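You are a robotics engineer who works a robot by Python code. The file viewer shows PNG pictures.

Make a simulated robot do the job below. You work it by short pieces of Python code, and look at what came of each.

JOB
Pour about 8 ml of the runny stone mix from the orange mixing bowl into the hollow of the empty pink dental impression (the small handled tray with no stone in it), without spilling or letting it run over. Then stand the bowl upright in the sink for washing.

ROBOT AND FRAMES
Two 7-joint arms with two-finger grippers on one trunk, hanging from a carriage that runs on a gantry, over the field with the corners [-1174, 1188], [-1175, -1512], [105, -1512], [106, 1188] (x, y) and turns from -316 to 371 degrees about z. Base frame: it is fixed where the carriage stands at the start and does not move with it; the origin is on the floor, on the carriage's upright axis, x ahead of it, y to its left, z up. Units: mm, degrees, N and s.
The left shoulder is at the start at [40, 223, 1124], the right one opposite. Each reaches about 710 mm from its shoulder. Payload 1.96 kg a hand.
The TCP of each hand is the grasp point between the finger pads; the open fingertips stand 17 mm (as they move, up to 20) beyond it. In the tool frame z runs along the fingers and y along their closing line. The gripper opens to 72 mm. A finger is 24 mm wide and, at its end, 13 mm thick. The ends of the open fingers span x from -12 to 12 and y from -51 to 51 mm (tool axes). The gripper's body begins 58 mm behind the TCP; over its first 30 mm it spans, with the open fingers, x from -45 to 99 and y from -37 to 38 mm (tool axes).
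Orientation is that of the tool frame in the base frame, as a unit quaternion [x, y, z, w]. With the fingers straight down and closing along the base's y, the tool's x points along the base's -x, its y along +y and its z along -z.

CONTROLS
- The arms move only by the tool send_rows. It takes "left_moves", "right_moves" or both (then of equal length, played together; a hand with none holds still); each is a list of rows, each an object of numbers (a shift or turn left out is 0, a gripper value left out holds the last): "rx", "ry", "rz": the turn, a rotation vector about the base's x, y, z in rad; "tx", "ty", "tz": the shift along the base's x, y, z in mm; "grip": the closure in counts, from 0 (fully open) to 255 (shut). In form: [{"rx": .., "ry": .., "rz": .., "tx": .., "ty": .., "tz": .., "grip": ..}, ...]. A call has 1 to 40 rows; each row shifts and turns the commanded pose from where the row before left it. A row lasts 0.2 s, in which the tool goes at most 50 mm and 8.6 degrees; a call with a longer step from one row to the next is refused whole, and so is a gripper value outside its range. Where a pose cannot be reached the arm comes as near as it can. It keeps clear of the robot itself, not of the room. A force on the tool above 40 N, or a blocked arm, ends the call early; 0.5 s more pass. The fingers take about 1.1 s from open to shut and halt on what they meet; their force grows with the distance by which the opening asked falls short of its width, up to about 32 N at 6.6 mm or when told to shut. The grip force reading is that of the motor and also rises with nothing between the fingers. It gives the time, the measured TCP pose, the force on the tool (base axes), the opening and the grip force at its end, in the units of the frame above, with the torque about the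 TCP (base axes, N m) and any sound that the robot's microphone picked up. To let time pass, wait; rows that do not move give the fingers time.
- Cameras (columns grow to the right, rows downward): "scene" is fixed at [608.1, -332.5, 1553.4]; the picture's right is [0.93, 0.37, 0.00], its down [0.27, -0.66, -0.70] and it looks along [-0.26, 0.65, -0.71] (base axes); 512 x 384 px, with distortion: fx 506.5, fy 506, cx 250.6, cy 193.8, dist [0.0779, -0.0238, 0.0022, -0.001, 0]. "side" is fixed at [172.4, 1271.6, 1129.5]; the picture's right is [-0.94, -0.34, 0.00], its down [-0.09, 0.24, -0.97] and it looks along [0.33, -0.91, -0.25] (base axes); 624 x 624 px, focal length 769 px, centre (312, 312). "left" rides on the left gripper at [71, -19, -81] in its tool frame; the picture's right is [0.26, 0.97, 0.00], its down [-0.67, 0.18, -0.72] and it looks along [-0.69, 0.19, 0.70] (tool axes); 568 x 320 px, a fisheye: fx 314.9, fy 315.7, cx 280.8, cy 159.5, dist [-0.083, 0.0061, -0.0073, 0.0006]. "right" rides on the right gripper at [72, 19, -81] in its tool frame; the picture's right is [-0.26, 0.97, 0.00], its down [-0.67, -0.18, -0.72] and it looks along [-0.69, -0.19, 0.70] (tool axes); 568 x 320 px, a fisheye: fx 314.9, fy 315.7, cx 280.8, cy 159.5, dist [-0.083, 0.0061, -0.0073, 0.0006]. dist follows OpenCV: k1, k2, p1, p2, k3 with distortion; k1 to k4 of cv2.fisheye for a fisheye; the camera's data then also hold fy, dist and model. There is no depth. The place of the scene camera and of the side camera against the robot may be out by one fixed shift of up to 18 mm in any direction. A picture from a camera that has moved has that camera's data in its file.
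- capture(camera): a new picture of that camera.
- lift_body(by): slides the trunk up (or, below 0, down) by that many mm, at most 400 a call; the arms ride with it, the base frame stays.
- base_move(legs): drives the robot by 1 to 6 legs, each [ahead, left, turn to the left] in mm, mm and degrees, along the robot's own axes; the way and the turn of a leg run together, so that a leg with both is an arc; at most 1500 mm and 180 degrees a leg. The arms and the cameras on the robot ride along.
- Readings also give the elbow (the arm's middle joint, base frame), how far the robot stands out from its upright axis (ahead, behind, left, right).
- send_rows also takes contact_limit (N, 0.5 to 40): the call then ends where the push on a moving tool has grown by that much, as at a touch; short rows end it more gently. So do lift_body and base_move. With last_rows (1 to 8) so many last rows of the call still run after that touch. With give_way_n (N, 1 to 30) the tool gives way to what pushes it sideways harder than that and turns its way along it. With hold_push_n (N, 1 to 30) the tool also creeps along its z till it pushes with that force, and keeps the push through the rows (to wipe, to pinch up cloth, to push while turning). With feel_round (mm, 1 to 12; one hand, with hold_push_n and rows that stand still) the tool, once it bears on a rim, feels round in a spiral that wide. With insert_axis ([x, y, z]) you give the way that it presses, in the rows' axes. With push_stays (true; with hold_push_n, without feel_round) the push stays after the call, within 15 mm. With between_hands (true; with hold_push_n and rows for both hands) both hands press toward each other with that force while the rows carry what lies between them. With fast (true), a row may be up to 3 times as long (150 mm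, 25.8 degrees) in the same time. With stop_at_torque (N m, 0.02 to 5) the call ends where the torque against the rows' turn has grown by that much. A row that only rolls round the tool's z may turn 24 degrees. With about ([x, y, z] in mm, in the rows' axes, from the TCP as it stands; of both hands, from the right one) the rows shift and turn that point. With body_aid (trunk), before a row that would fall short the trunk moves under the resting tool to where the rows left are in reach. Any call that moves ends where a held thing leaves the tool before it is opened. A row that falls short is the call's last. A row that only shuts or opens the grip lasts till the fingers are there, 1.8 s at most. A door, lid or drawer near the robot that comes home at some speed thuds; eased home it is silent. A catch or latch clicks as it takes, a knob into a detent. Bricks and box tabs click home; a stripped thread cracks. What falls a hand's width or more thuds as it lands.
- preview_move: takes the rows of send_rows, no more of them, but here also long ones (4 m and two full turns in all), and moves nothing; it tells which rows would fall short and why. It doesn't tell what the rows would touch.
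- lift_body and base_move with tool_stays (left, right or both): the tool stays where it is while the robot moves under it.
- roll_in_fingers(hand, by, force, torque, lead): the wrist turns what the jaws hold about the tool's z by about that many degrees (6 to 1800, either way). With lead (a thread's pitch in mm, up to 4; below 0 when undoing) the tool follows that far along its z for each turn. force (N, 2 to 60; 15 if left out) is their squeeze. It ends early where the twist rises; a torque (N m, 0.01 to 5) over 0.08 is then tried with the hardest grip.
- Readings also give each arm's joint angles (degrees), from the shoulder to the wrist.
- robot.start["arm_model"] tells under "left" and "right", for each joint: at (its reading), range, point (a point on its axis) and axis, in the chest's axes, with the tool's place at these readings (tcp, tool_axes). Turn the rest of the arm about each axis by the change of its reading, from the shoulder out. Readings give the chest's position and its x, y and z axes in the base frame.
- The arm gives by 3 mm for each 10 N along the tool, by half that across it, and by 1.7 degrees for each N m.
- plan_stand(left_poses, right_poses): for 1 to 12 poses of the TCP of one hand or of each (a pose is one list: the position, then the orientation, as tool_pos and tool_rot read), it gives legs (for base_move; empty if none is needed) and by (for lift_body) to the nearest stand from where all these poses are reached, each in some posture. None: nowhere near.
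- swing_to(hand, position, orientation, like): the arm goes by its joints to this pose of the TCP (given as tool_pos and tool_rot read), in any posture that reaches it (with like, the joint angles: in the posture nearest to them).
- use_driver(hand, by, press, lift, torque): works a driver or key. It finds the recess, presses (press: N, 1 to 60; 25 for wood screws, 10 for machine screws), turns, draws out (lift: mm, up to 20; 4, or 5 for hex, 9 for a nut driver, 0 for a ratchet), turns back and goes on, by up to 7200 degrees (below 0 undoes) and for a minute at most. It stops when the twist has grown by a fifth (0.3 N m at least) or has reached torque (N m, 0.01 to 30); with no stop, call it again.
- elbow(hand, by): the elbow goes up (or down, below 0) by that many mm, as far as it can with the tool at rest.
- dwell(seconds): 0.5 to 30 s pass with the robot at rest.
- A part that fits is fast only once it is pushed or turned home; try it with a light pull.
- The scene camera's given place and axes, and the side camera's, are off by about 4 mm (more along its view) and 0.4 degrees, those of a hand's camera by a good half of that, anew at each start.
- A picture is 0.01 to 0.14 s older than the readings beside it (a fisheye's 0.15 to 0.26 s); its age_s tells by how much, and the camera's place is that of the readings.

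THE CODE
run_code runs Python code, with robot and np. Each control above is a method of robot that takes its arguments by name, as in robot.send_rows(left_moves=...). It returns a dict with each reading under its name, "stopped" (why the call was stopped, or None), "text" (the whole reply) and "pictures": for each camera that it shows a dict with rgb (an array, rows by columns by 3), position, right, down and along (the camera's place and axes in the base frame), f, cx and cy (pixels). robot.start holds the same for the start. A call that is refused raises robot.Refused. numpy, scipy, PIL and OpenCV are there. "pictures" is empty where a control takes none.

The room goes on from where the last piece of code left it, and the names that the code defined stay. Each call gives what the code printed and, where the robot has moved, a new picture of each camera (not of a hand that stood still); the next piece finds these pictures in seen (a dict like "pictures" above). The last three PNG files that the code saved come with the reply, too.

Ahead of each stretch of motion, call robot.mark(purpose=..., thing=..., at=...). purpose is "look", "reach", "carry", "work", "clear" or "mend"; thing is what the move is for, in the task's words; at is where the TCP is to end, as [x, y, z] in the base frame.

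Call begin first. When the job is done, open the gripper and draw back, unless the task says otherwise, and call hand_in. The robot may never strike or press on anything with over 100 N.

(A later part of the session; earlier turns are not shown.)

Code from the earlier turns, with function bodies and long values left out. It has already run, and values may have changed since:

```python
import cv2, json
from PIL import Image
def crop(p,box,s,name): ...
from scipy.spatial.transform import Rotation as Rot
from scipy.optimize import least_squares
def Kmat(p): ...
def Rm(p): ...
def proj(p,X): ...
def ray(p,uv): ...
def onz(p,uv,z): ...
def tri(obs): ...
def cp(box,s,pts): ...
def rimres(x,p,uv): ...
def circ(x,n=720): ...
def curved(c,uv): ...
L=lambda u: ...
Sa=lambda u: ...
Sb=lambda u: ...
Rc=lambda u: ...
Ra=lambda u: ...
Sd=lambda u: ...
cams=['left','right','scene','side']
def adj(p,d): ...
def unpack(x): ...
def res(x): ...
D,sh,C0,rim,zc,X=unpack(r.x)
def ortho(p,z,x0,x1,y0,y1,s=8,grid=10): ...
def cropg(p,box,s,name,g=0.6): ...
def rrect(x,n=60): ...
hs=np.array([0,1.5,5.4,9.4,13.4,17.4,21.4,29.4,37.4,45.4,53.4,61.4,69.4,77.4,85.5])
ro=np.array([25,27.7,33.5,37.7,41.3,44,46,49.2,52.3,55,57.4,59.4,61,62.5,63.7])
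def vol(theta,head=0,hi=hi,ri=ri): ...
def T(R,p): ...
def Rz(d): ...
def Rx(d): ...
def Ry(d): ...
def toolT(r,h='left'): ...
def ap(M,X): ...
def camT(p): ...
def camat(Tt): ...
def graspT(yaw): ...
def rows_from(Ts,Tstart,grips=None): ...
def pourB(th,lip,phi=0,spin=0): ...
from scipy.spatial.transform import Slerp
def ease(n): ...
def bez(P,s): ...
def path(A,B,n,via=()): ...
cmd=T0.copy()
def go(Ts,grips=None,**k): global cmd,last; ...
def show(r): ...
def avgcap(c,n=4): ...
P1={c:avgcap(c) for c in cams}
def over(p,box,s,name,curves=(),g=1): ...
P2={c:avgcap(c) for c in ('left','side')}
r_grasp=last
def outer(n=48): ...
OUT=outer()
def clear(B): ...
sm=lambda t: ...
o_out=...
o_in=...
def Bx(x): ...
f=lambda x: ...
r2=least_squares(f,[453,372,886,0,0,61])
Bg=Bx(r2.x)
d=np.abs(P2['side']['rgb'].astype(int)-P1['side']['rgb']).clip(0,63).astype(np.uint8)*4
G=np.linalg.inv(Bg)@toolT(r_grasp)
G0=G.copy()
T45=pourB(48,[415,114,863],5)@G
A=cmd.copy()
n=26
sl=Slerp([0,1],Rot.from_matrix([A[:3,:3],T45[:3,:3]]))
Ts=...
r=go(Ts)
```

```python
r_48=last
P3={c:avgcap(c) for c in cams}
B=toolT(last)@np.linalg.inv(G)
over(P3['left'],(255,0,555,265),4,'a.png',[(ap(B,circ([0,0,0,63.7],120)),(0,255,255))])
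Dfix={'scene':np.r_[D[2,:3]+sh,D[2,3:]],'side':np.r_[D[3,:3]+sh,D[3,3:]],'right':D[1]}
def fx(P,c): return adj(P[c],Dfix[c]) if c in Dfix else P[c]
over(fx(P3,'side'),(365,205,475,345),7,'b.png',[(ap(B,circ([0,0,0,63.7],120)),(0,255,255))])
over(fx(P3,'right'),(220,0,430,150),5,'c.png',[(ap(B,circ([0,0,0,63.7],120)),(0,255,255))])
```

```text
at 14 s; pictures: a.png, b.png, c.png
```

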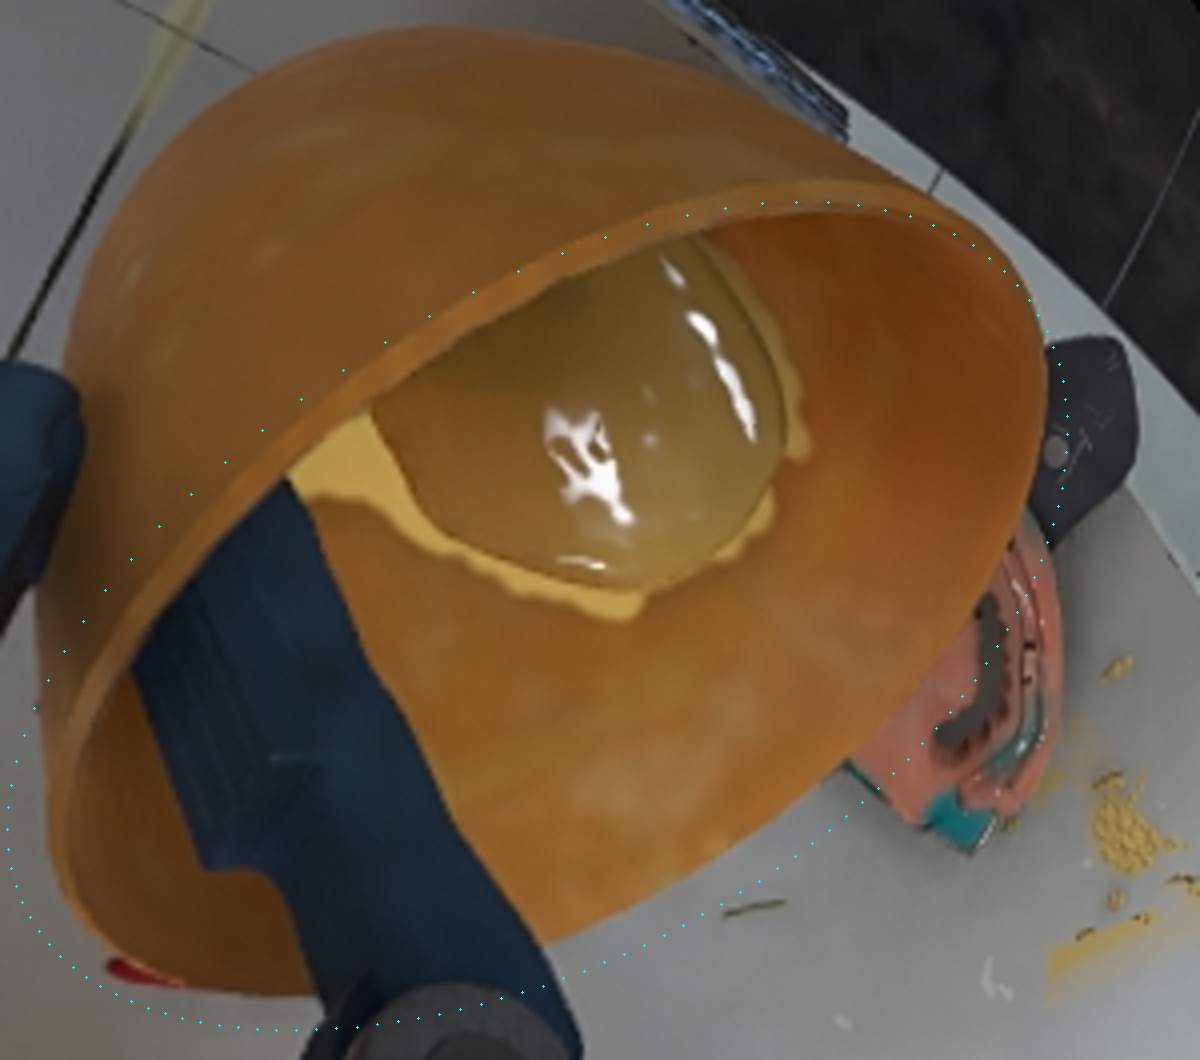

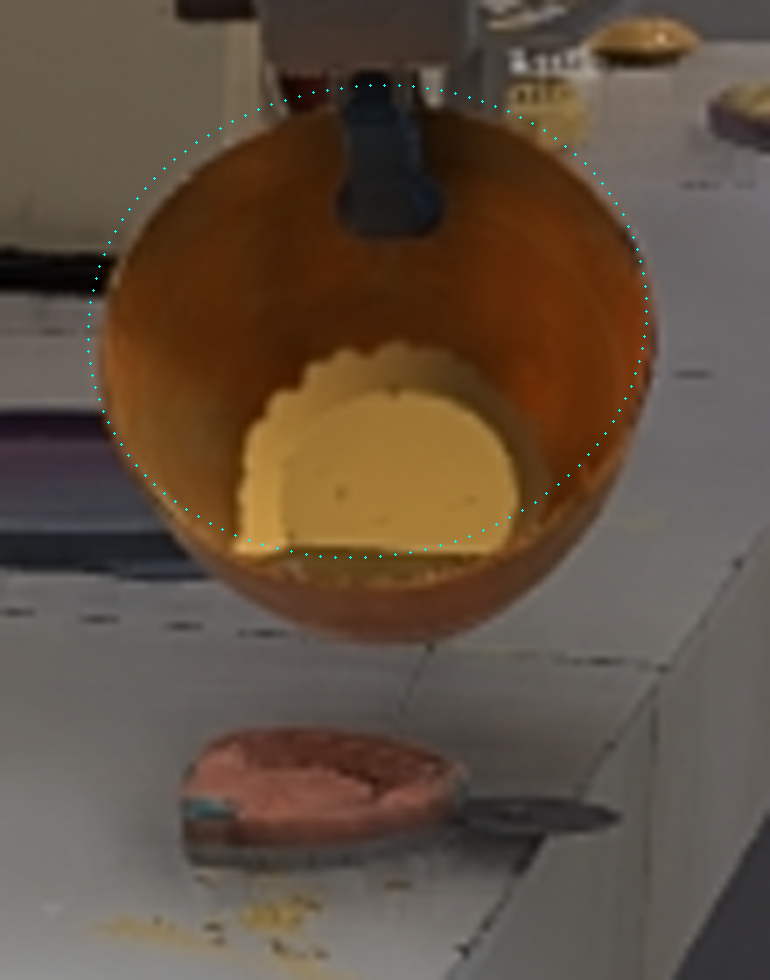

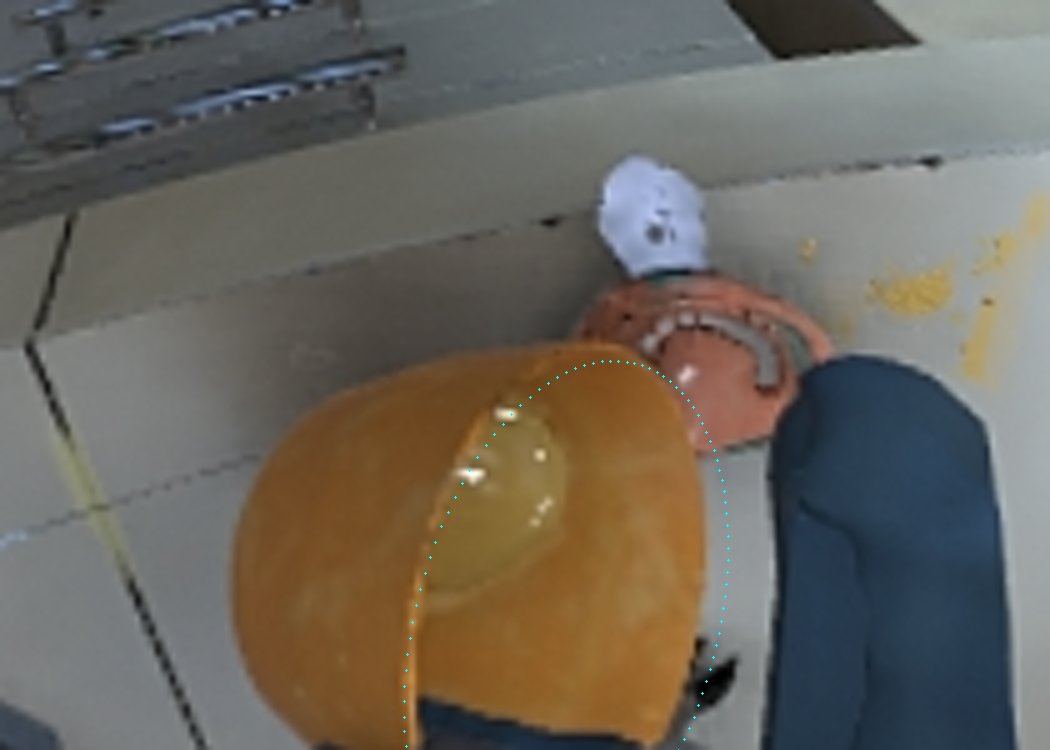

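```python
o_out=cp((255,0),4,[(55,780),(75,705),(125,625),(200,535),(280,457),(370,378),(470,303),(570,243),(680,200),(790,180),(890,184),(960,215),(1020,275),(1047,370),(1035,485),(985,600),(900,712),(790,808),(670,888),(560,940),(300,995),(200,988),(130,960),(70,905)])
o_in=cp((255,0),4,[(70,810),(85,750),(135,662),(210,560),(290,475),(375,400),(480,325),(590,268),(700,229),(800,213),(890,220),(960,250)])
def Bd(B,x):
    M=B.copy(); M[:3,3]+=x[:3]; M[:3,:3]=B[:3,:3]@Rot.from_rotvec(np.radians([x[3],x[4],0])).as_matrix(); return M
f=lambda x:np.r_[curved(proj(P3['left'],ap(Bd(B,x),circ([0,0,0,63.7]))),o_out),curved(proj(P3['left'],ap(Bd(B,x),circ([0,0,0,61.2]))),o_in)]
r2=least_squares(f,[0.1,0.1,0.1,0.1,0.1]); print(r2.x,np.std(r2.fun)); B3=Bd(B,r2.x)
def info(B):
    n=B[:3,2]; X=ap(B,circ([0,0,0,62.5])); 
    return dict(tilt=round(np.degrees(np.arccos(n[2])),2),az=round(np.degrees(np.arctan2(n[1],n[0])),1),lip=X[X[:,2].argmin()])
print(info(B),info(B3))
print('TCP in bowl',G0[:3,3],(np.linalg.inv(B3)@toolT(last))[:3,3]); print(G0[:3,:3],(np.linalg.inv(B3)@toolT(last))[:3,:3])
pn=avgcap('left'); 
a=seen['left']['rgb'].astype(int); 
Image.fromarray(np.vstack([(np.abs(a-pn['rgb'])*4).clip(0,255),(np.abs(P3['left']['rgb'].astype(int)-pn['rgb'])*4).clip(0,255)]).astype(np.uint8)).resize((1136,1280)).save('a.png')
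over(fx(P3,'side'),(365,205,475,345),7,'b.png',[(ap(B3,circ([0,0,0,63.7],120)),(0,255,255))])
over(fx(P3,'right'),(220,0,430,150),5,'c.png',[(ap(B3,circ([0,0,0,63.7],120)),(0,255,255))])
```

```text
[-1.33 -1.02 -5.81 -3.48 -0.15] 0.9820883394967471
{'tilt': np.float64(47.98), 'az': np.float64(95.0), 'lip': array([416.36, 113.7 , 865.3 ])} {'tilt': np.float64(51.46), 'az': np.float64(95.2), 'lip': array([415.28, 109.79, 857.04])}
TCP in bowl [  1.4  -55.35 -14.87] [  2.8  -58.32 -13.89]
[[-1.   -0.09 -0.01]
 [-0.09  0.98  0.19]
 [-0.    0.19 -0.98]] [[-1.   -0.09 -0.02]
 [-0.09  0.96  0.25]
 [-0.01  0.25 -0.97]]
at 14 s; pictures: a.png, b.png, c.png
```

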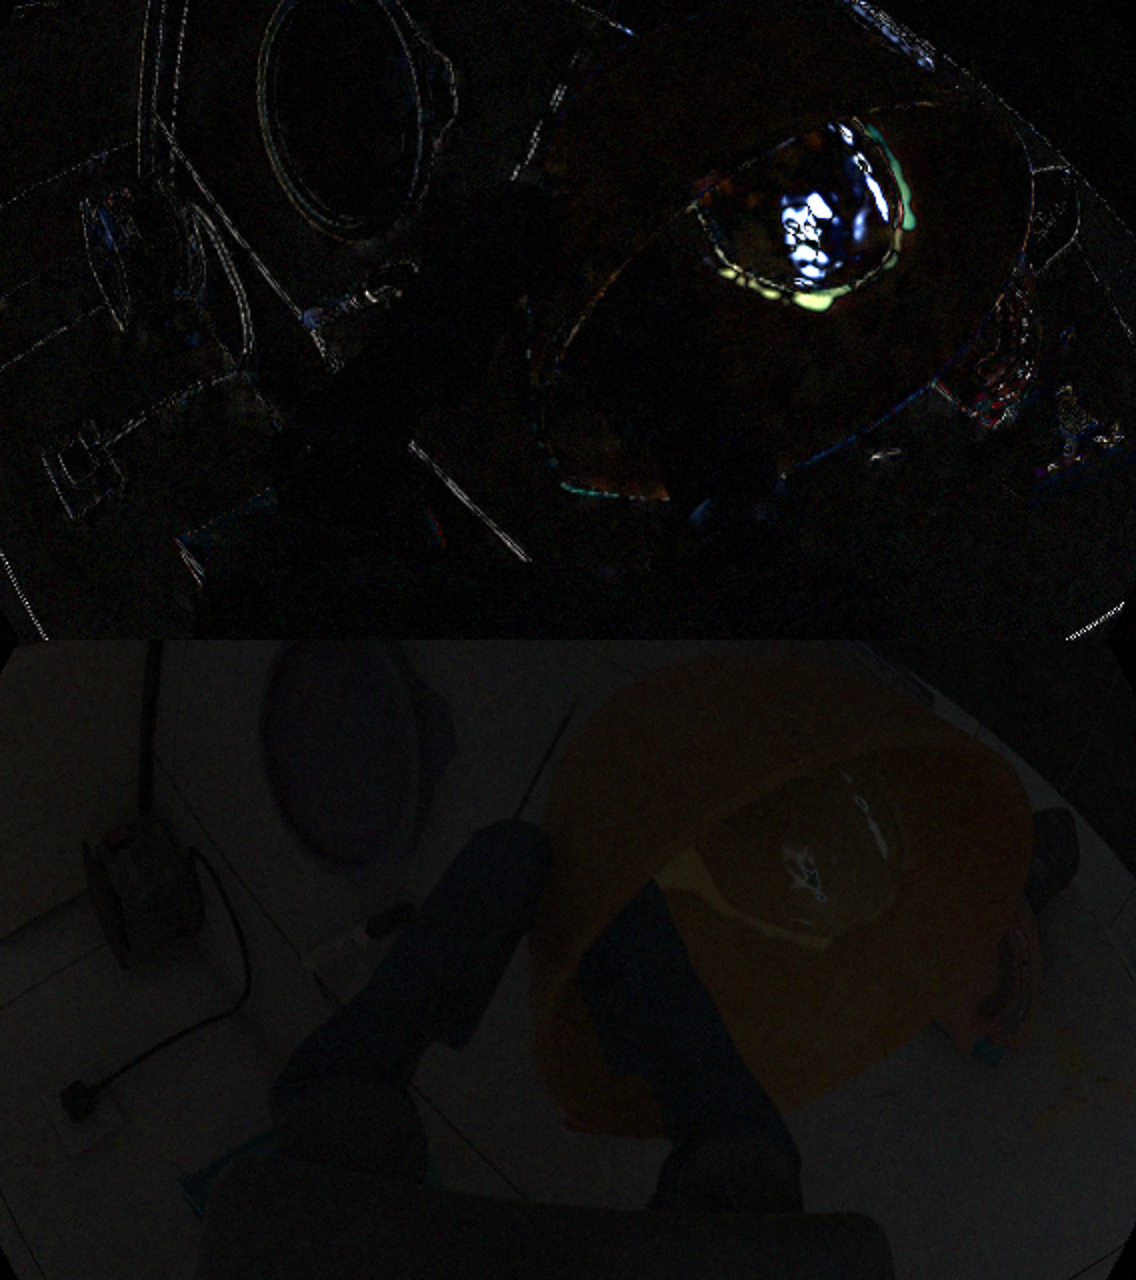

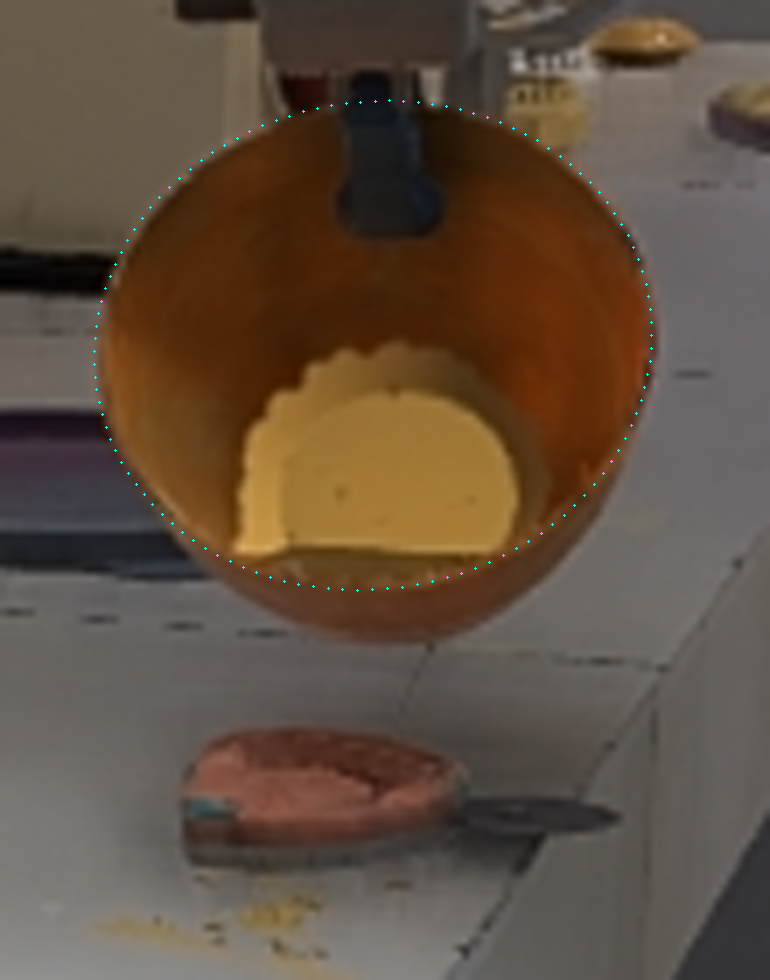

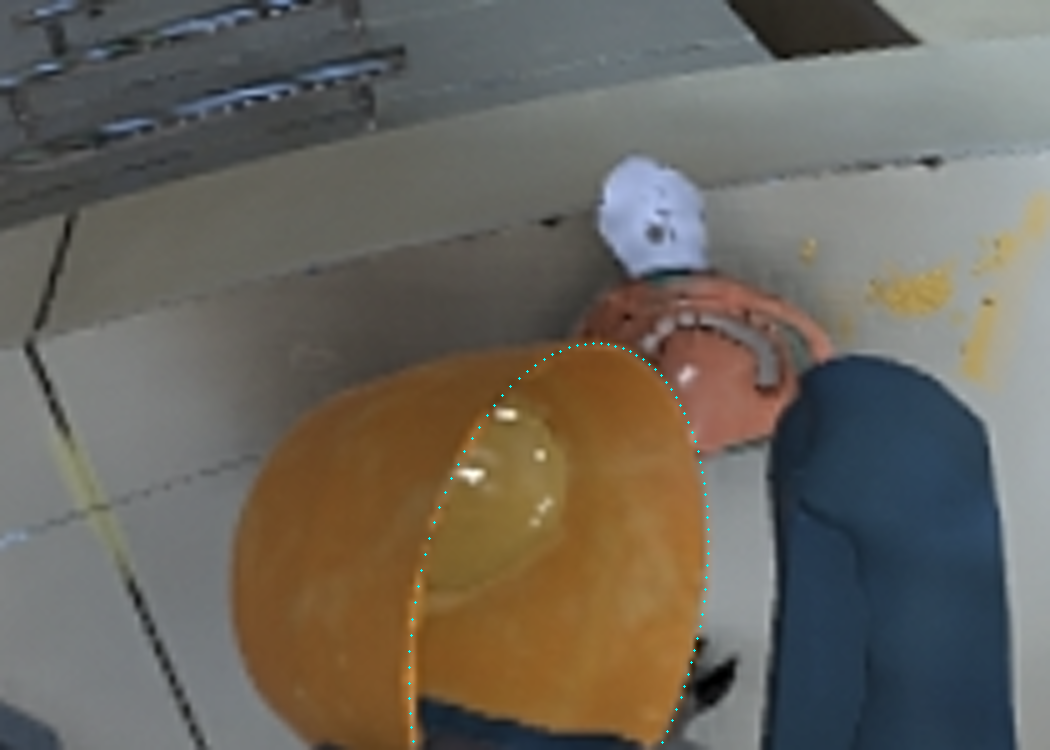

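```python
hi=np.array([4,5.4,9.4,13.4,17.4,21.4,29.4,37.4,45.4,53.4,61.4,69.4,77.4,85.5]); ri=np.array([27,29,33.7,37.7,41,43.3,46.7,49.6,52.3,54.7,56.7,58.4,59.9,61.2])
def hitbowl(p,uv,B):
    Bi=np.linalg.inv(B); o=ap(Bi,p['position'])[0]; out=[]
    for d in ray(p,uv)@Bi[:3,:3].T:
        t=np.arange(60,600,.05); X=o+t[:,None]*d; h=X[:,2]+85.5
        ins=(h<=85.5)&(h>=hi[0])&(np.hypot(X[:,0],X[:,1])<np.interp(h,hi,ri))
        out.append(X[np.where(ins)[0][-1]] if ins.any() else [np.nan]*3)
    return np.array(out),ap(B,np.array(out))
pl=cp((255,0),4,[(700,237),(745,295),(778,365),(788,420),(778,475),(745,525),(695,565),(640,590),(580,586),(510,565),(445,532),(410,490),(375,415)])
Xb,Xw=hitbowl(P3['left'],pl,B3); print(np.c_[Xb,Xw])
pr_=cp((220,0),5,[(540,415),(560,455),(563,505),(545,545),(500,580),(450,595),(428,588)])
Xb,Xw=hitbowl(fx(P3,'right'),pr_,B3); print(np.c_[Xb,Xw])
ps=cp((365,205),7,[(285,548),(350,546),(430,550),(500,553),(280,490),(310,425),(395,389),(480,420),(518,490)])
Xb,Xw=hitbowl(fx(P3,'side'),ps,B3); print(np.c_[Xb,Xw])
zl=ap(B3,circ([0,0,0,61.2]))[:,2].min()
for z in range(840,852): print(z,round(vol(51.46,z-zl,hi,ri),1))
for t in range(58,75): print(t,round(vol(t,0,hi,ri),1),round(vol(t,1,hi,ri),1),round(vol(t,2,hi,ri),1),round(vol(t,3,hi,ri),1))
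Image.fromarray(np.hstack([ortho(P3['left'],813,360,460,80,180,6),ortho(fx(P3,'right'),813,360,460,80,180,6)])).save('a.png')
over(P3['left'],(455,115,535,220),10,'b.png')
```

```text
[[-32.88  32.06 -57.85 388.28  42.99 844.65]
 [-29.97  38.49 -50.27 390.32  53.14 844.37]
 [-24.56  45.03 -43.03 394.87  63.31 843.79]
 [-18.71  49.26 -38.7  400.18  69.81 843.2 ]
 [-10.58  52.39 -36.25 407.95  74.37 842.31]
 [ -0.4   53.47 -36.14 418.03  76.01 841.58]
 [ 10.37  51.93 -37.9  428.96  74.62 841.74]
 [ 19.53  48.26 -40.81 438.48  70.87 842.84]
 [ 25.69  42.87 -46.88 445.31  63.32 843.29]
 [ 30.61  35.59 -55.39 451.18  52.61 843.71]
 [ 33.04  27.82 -64.25 454.62  41.08 844.28]
 [ 31.02  22.68 -71.2  453.36  32.3  843.96]
 [ 23.97  15.74 -80.29 447.33  20.3  843.69]]
[[-15.77  50.7  -37.36 402.94  72.01 842.92]
 [ -0.71  53.17 -37.12 417.81  75.04 841.21]
 [ 14.87  50.42 -39.2  433.61  73.06 842.13]
 [ 25.23  44.09 -44.51 444.63  65.89 843.82]
 [ 32.21  33.94 -55.73 452.89  51.45 844.8 ]
 [ 32.93  24.93 -67.55 454.89  36.71 844.48]
 [ 29.52  22.66 -72.57 451.96  31.09 843.11]]
[[nan nan nan nan nan nan]
 [nan nan nan nan nan nan]
 [nan nan nan nan nan nan]
 [nan nan nan nan nan nan]
 [nan nan nan nan nan nan]
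 [nan nan nan nan nan nan]
 [nan nan nan nan nan nan]
 [nan nan nan nan nan nan]
 [nan nan nan nan nan nan]]
840 10.2
841 12.7
842 15.5
843 18.6
844 21.9
845 25.6
846 29.5
847 33.7
848 38.3
849 43.1
850 48.2
851 53.6
58 57.6 63.9 70.5 77.3
59 52.1 58.2 64.6 71.2
60 46.8 52.7 58.9 65.3
61 41.9 47.5 53.5 59.7
62 37.2 42.6 48.4 54.4
63 32.7 37.9 43.4 49.2
64 28.5 33.5 38.8 44.4
65 24.5 29.3 34.4 39.7
66 20.8 25.4 30.2 35.3
67 17.4 21.7 26.3 31.2
68 14.3 18.3 22.6 27.3
69 11.6 15.2 19.3 23.7
70 9.1 12.5 16.2 20.4
71 6.9 10.0 13.5 17.3
72 5.1 7.8 11.0 14.6
73 3.5 6.0 8.9 12.2
74 2.3 4.4 7.0 10.0
at 14 s; pictures: a.png, b.png
```

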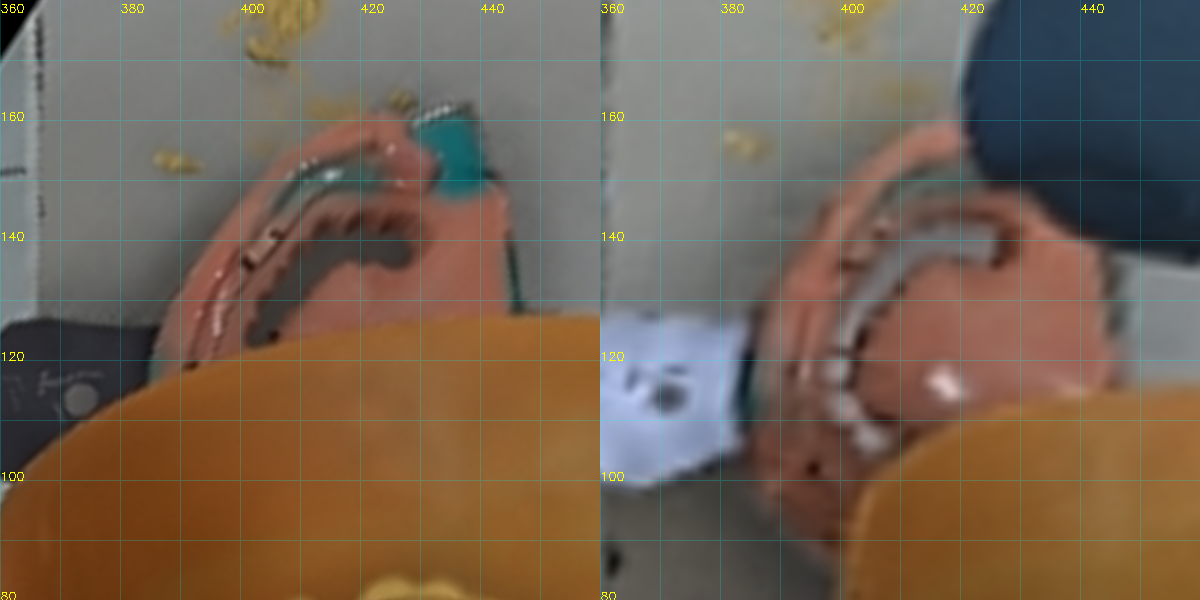

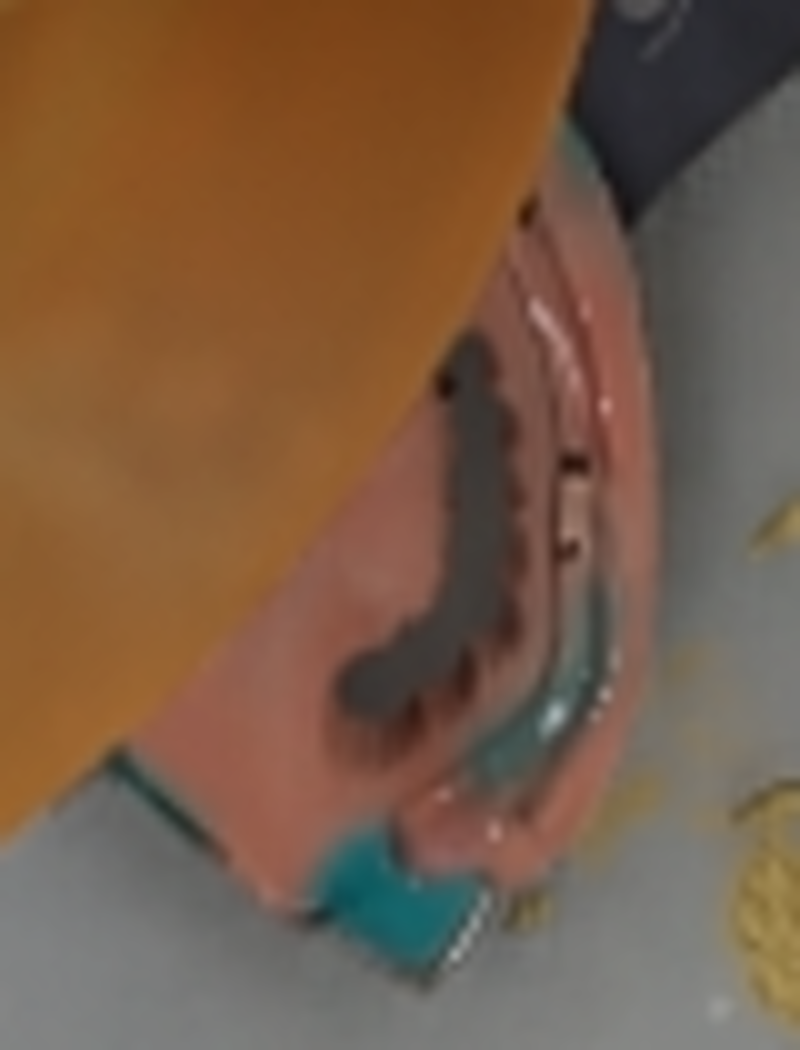

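```python
robot.mark(purpose='work',thing='runny stone mix into the pink dental impression',at=[416.,52.,936.])
r=robot.dwell(seconds=3); print(r['text']); print(r['left_wrist_force'],r['left_wrist_torque'])
p=avgcap('left',2); over(p,(255,0,555,265),4,'a.png',[(ap(B3,circ([0,0,0,63.7],120)),(0,255,255)),(hitbowl(P3['left'],pl,B3)[1],(255,0,0))])
r=robot.capture(camera='left'); print({k:v for k,v in r.items() if k!='pictures'})
```

```text
clock: 16.8
left_tool_pos: [425.2, 24.2, 942.5]
left_tool_rot: [-0.08, 0.945, -0.317, -0.006]
left_wrist_force: [0.0, -0.1, -0.7]
left_mean force: [0.03, -0.09, -1.3]
left_wrist_torque: [-0.01, -0.01, -0.03]
left_gripper_width: 2.9
left_gripper_force: 28.7
left_joint angles: [127.1, 11.4, 27.2, 97.8, -9.1, -26.4, 21.3]
left_elbow: [262.4, 261.4, 1260.1]
right_tool_pos: [250.2, 48.0, 1109.2]
right_tool_rot: [0.001, 1.0, 0.0, 0.001]
right_wrist_force: [1.2, -0.2, 1.0]
right_mean force: [0.04, -0.02, 0.07]
right_wrist_torque: [-0.02, 0.04, -0.02]
right_gripper_width: 71.8
right_gripper_force: 0.1
right_joint angles: [159.3, -4.7, 70.1, 99.9, 41.1, -62.3, 31.3]
right_elbow: [138.9, -173.1, 1363.9]
trunk travel left (down, up): [-447.0, 393.0]
robot x, y, heading: [-1.0, -0.6, -0.1]
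stands out: [470.0, 94.0, 325.0, 278.0]
chest position: [-1.1, -0.1, 1123.8]
chest axes: [[1.0, 0.0, -0.0001], [0.0, 1.0, 0.0], [0.0001, 0.0, 1.0]]
[0.0, -0.1, -0.7] [-0.01, -0.01, -0.03]
{'stopped': None, 'text': 'taken', 'taken': ''}
at 17 s; pictures: scene, side, a.png
```

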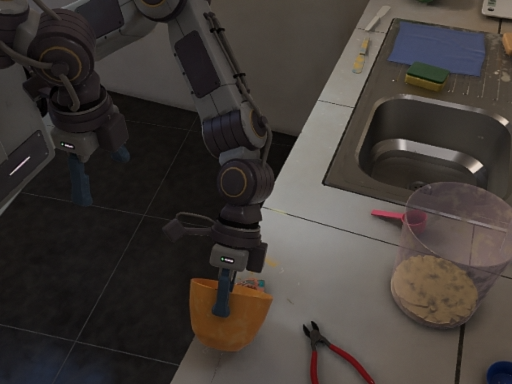

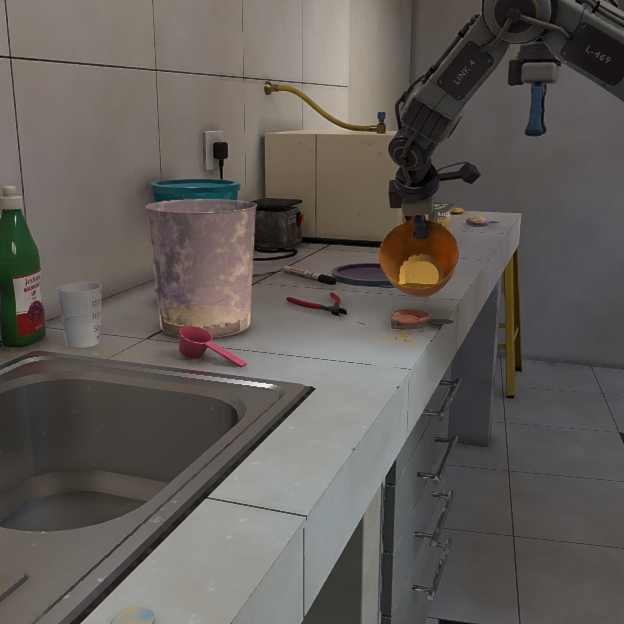

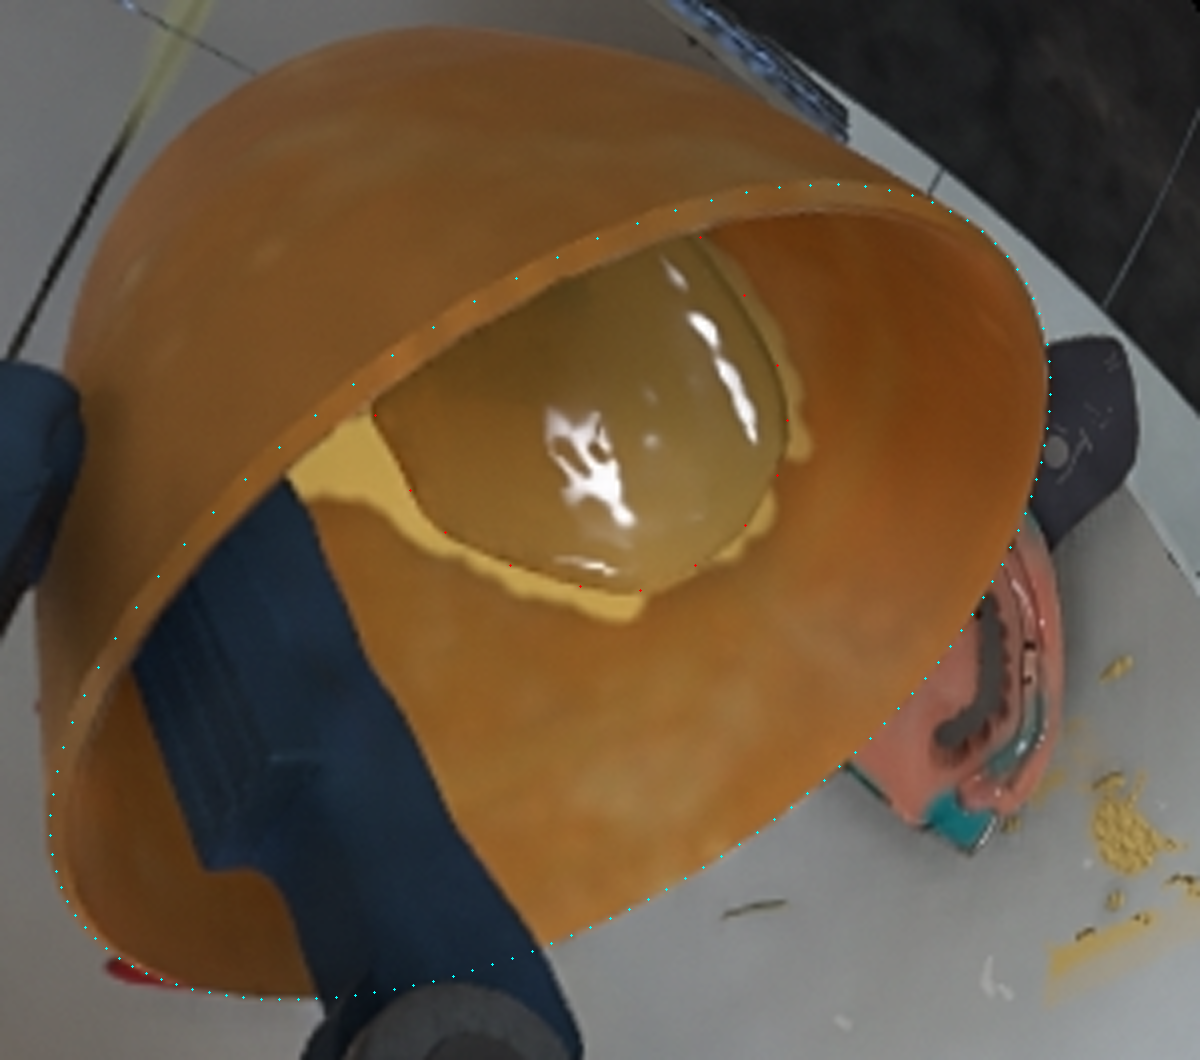

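```python
def ony(p,uv,y):
    d=ray(p,uv); t=(y-p['position'][1])/d[:,1]; return p['position']+d*t[:,None]
ps_=fx(P3,'side')
for nm,u,y in (('far rim',(330,128),84),('palate top',(280,210),112),('near rim crest',(280,305),156),('near foot',(280,402),157),('teal',(130,285),154),('back strip',(150,185),100)):
    print(nm,ony(C0['side'],cp((385,300),14,u),y))
print(tri([(C0['right'],cp((310,15),8,(283,387))),(C0['scene'],cp((200,270),14,(390,420)))]))
print('hole',tri([(C0['right'],cp((310,15),8,(328,254))),(C0['scene'],cp((200,270),14,(270,310))),(P3['left'],cp((255,0),4,(1056,451)))]))
print('teal',tri([(C0['left'],cp((0,0),6,(645,105))),(C0['scene'],cp((200,270),14,(860,190))),(C0['side'],cp((385,300),14,(135,287))),(P3['left'],cp((455,115),10,(400,910)))]))
print('groove end',tri([(C0['right'],cp((310,15),8,(508,482))),(P3['left'],cp((455,115),10,(370,685)))]))
print('scratch',onz(P3['left'],cp((255,0),4,(783,903)),801.5),onz(C0['scene'],cp((190,130),5,(486,845)),801.5),onz(C0['left'],cp((0,0),6,(652,270)),801.5))
print('spot',onz(P3['left'],cp((255,0),4,(1118,668)),801.5),onz(C0['scene'],cp((190,130),5,(246,741)),801.5),onz(C0['right'],cp((310,15),8,(574,280)),801.5))
ps8=avgcap('side',12)
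def enh(p,box,s,name):
    a=p['rgb'][box[1]:box[3],box[0]:box[2]].astype(float); a=cv2.resize(a,None,fx=s,fy=s,interpolation=cv2.INTER_LANCZOS4)
    lo,hi_=np.percentile(a,1),np.percentile(a,99.5); a=((a-lo)/(hi_-lo)*255).clip(0,255).astype(np.uint8)
    if name: Image.fromarray(a).save(name)
    return a
enh(ps8,(385,303,440,335),20,'a.png'); enh(P1['scene'],(218,272,272,324),18,'b.png'); enh(P1['right'],(327,50,392,98),16,'c.png');
```

```text
far rim [[427.82  84.   815.82]]
palate top [[427.19 112.   813.11]]
near rim crest [[417.07 156.   814.42]]
near foot [[416.48 157.   803.64]]
teal [[434.47 154.   814.53]]
back strip [[445.24 100.   811.39]]
(array([393.75, 101.27, 815.69]), [array([-0.3, -0.1]), array([ 0.2, -0.2])])
hole (array([372.7 , 113.69, 810.52]), [array([-0.2,  0.1]), array([ 0.5, -0.3]), array([ 0.2, -1.3])])
teal (array([434.25, 153.97, 814.29]), [array([-0.2,  0.4]), array([ 0. , -0.3]), array([-0.2,  0. ]), array([ 0.5, -1.2])])
groove end (array([428.31, 141.25, 804.94]), [array([0.1, 0.1]), array([-0. , -0.2])])
scratch [[484.51 149.61 801.5 ]] [[484.2  148.57 801.5 ]] [[483.47 149.99 801.5 ]]
spot [[391.01 158.8  801.5 ]] [[390.51 157.8  801.5 ]] [[390.22 158.72 801.5 ]]
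at 17 s; pictures: a.png, b.png, c.png
```

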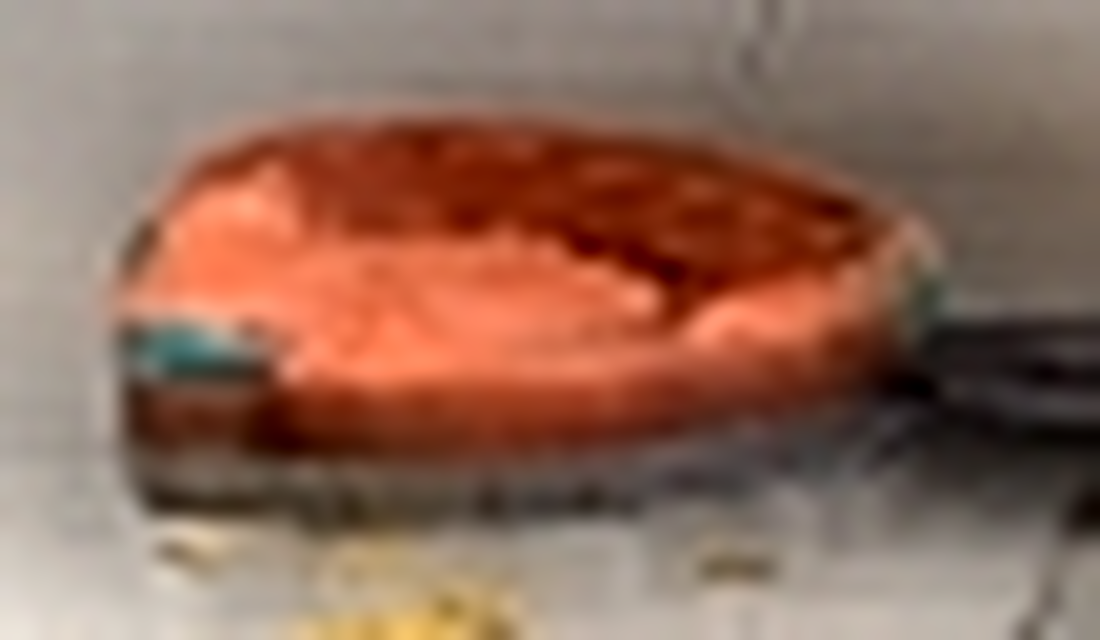

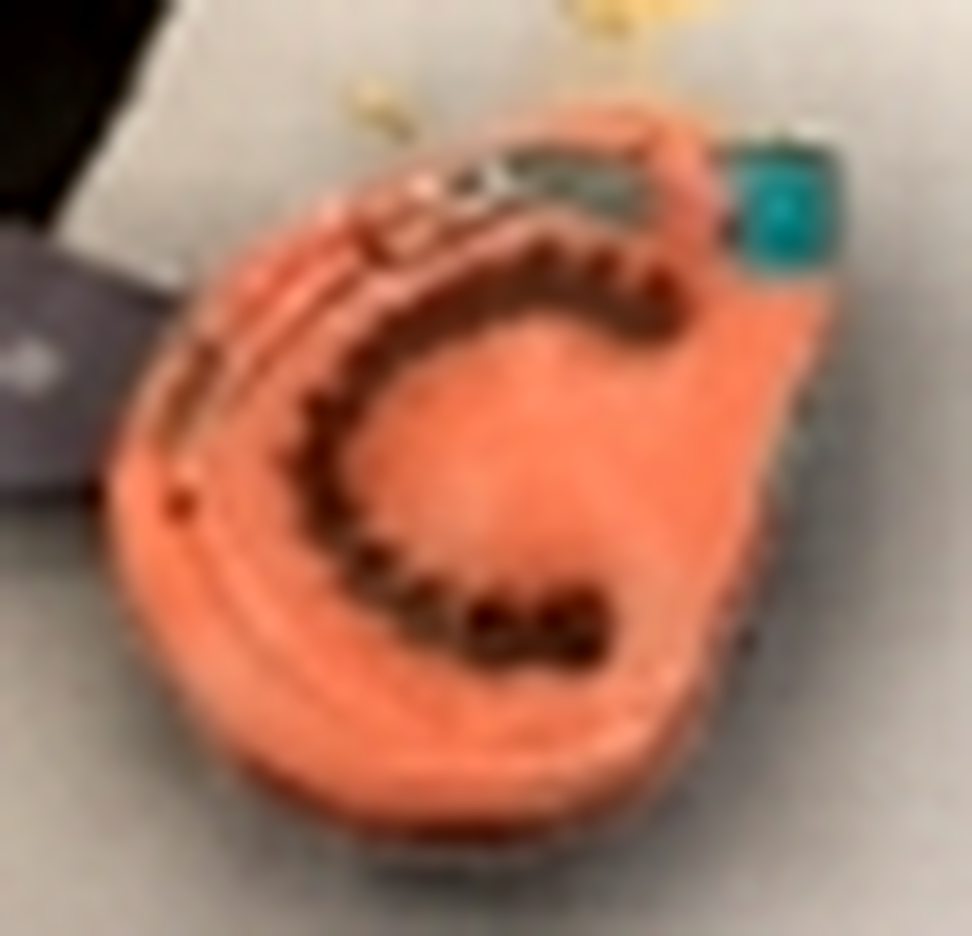

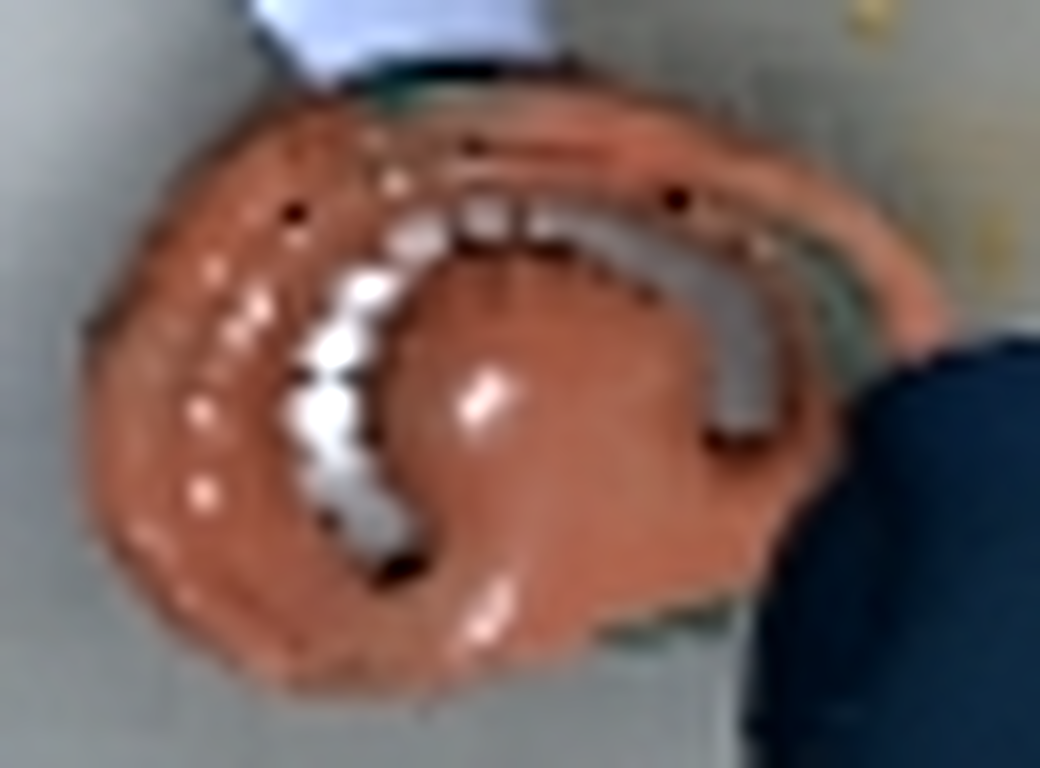

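```python
def clear(B):
    X=ap(B,OUT); m=(np.abs(X[:,0]-414)<34)&(np.abs(X[:,1]-120)<41)
    return round(float(X[:,2].min()-801.5),1), (round(float(X[m,2].min()-816.5),1) if m.any() else None)
def norm_B(B):
    n=B[:3,2]; th=np.degrees(np.arccos(n[2])); phi=np.degrees(np.arctan2(n[1],n[0]))-90
    Bn=T(Rz(phi)@Rx(-th),B[:3,3]); return Bn,th,phi,ap(Bn,[0,63,0])[0]
Bn,th,phi,lip=norm_B(B3); print(th,phi,lip)
Gc=np.linalg.inv(Bn)@cmd
CB=np.linalg.inv(camT(P3['left']))@Bn
state=dict(th=th,lip=lip)
def tilt_to(th1,lip1,n,hold=0):
    th0,l0=state['th'],state['lip']; lip1=np.array(lip1,float)
    Bs=[pourB(th0+(th1-th0)*s,l0+(lip1-l0)*s,phi) for s in ease(n)]
    c=min(clear(B)[1] or 99 for B in Bs); assert c>2.5,c
    Bs+= [Bs[-1]]*hold
    r=go([B@Gc for B in Bs]); state.update(th=th1,lip=lip1); return r
print([ (t,clear(pourB(t,[411,117,833],phi))) for t in (58,60,62,66,70,74)])
r=tilt_to(62,[411,117,834],14); show(r)
```

```text
51.45963923257571 5.176300654375666 [415.04 110.08 856.65]
[(58, (11.6, 2.5)), (60, (13.9, 3.8)), (62, (16.3, 5.1)), (66, (21.0, 8.0)), (70, (25.2, 10.6)), (74, (28.1, 13.1))]
{'stopped': None, 'clock': 19.9, 'left_tool_pos': [418.4, 49.6, 935.3], 'left_tool_rot': [-0.078, 0.912, -0.403, -0.007], 'left_wrist_force': [-0.9, -0.5, -2.3], 'left_wrist_torque': [0.02, 0.01, 0.03], 'left_gripper_width': 2.9, 'left_gripper_force': 28.4, 'left_joint angles': [123.0, 21.2, 24.5, 101.2, -17.2, -24.0, 13.5], 'chest position': [-1.1, -0.1, 1123.8]}
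at 20 s; pictures: scene, left, side
```

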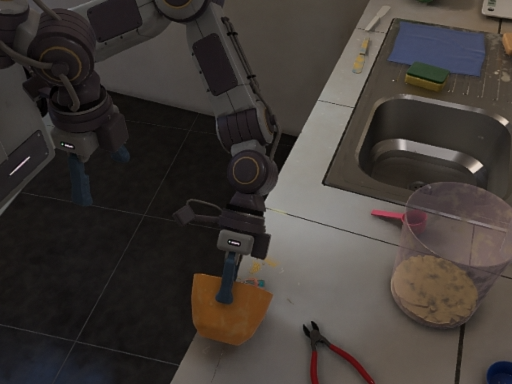

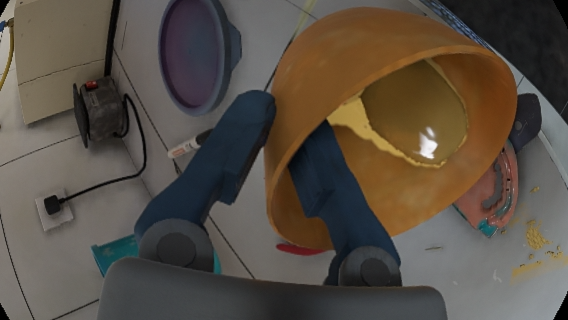

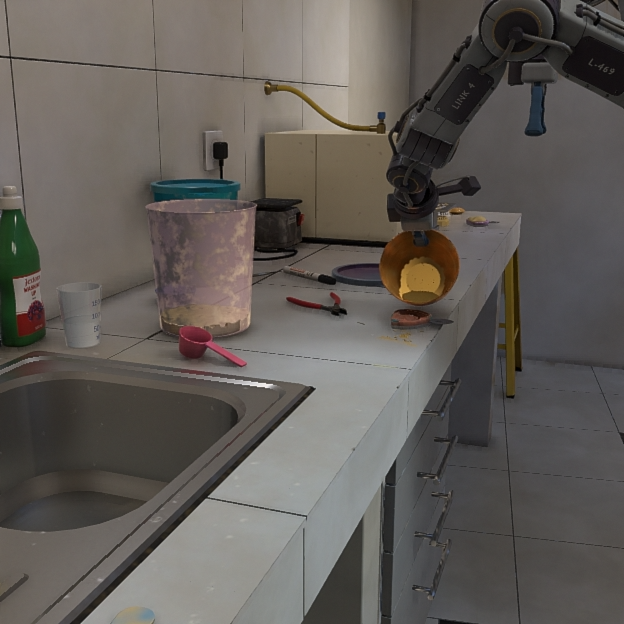

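```python
def look(n=3,curves=()):
    P={c:avgcap(c,n) for c in ('left','right','side')}
    B=camT(P['left'])@CB; P['B']=B; print(info(B))
    cv=[(ap(B,circ([0,0,0,63.7],120)),(0,255,255))]+list(curves)
    over(P['left'],(335,35,535,245),5,'a.png',cv)
    over(fx(P,'side'),(372,225,467,340),9,'b.png',cv)
    over(fx(P,'right'),(285,35,400,135),9,'c.png',cv)
    return P
P4=look(4)
```

```text
{'tilt': np.float64(61.95), 'az': np.float64(95.4), 'lip': array([412.08, 117.62, 834.06])}
at 22 s; pictures: a.png, b.png, c.png
```

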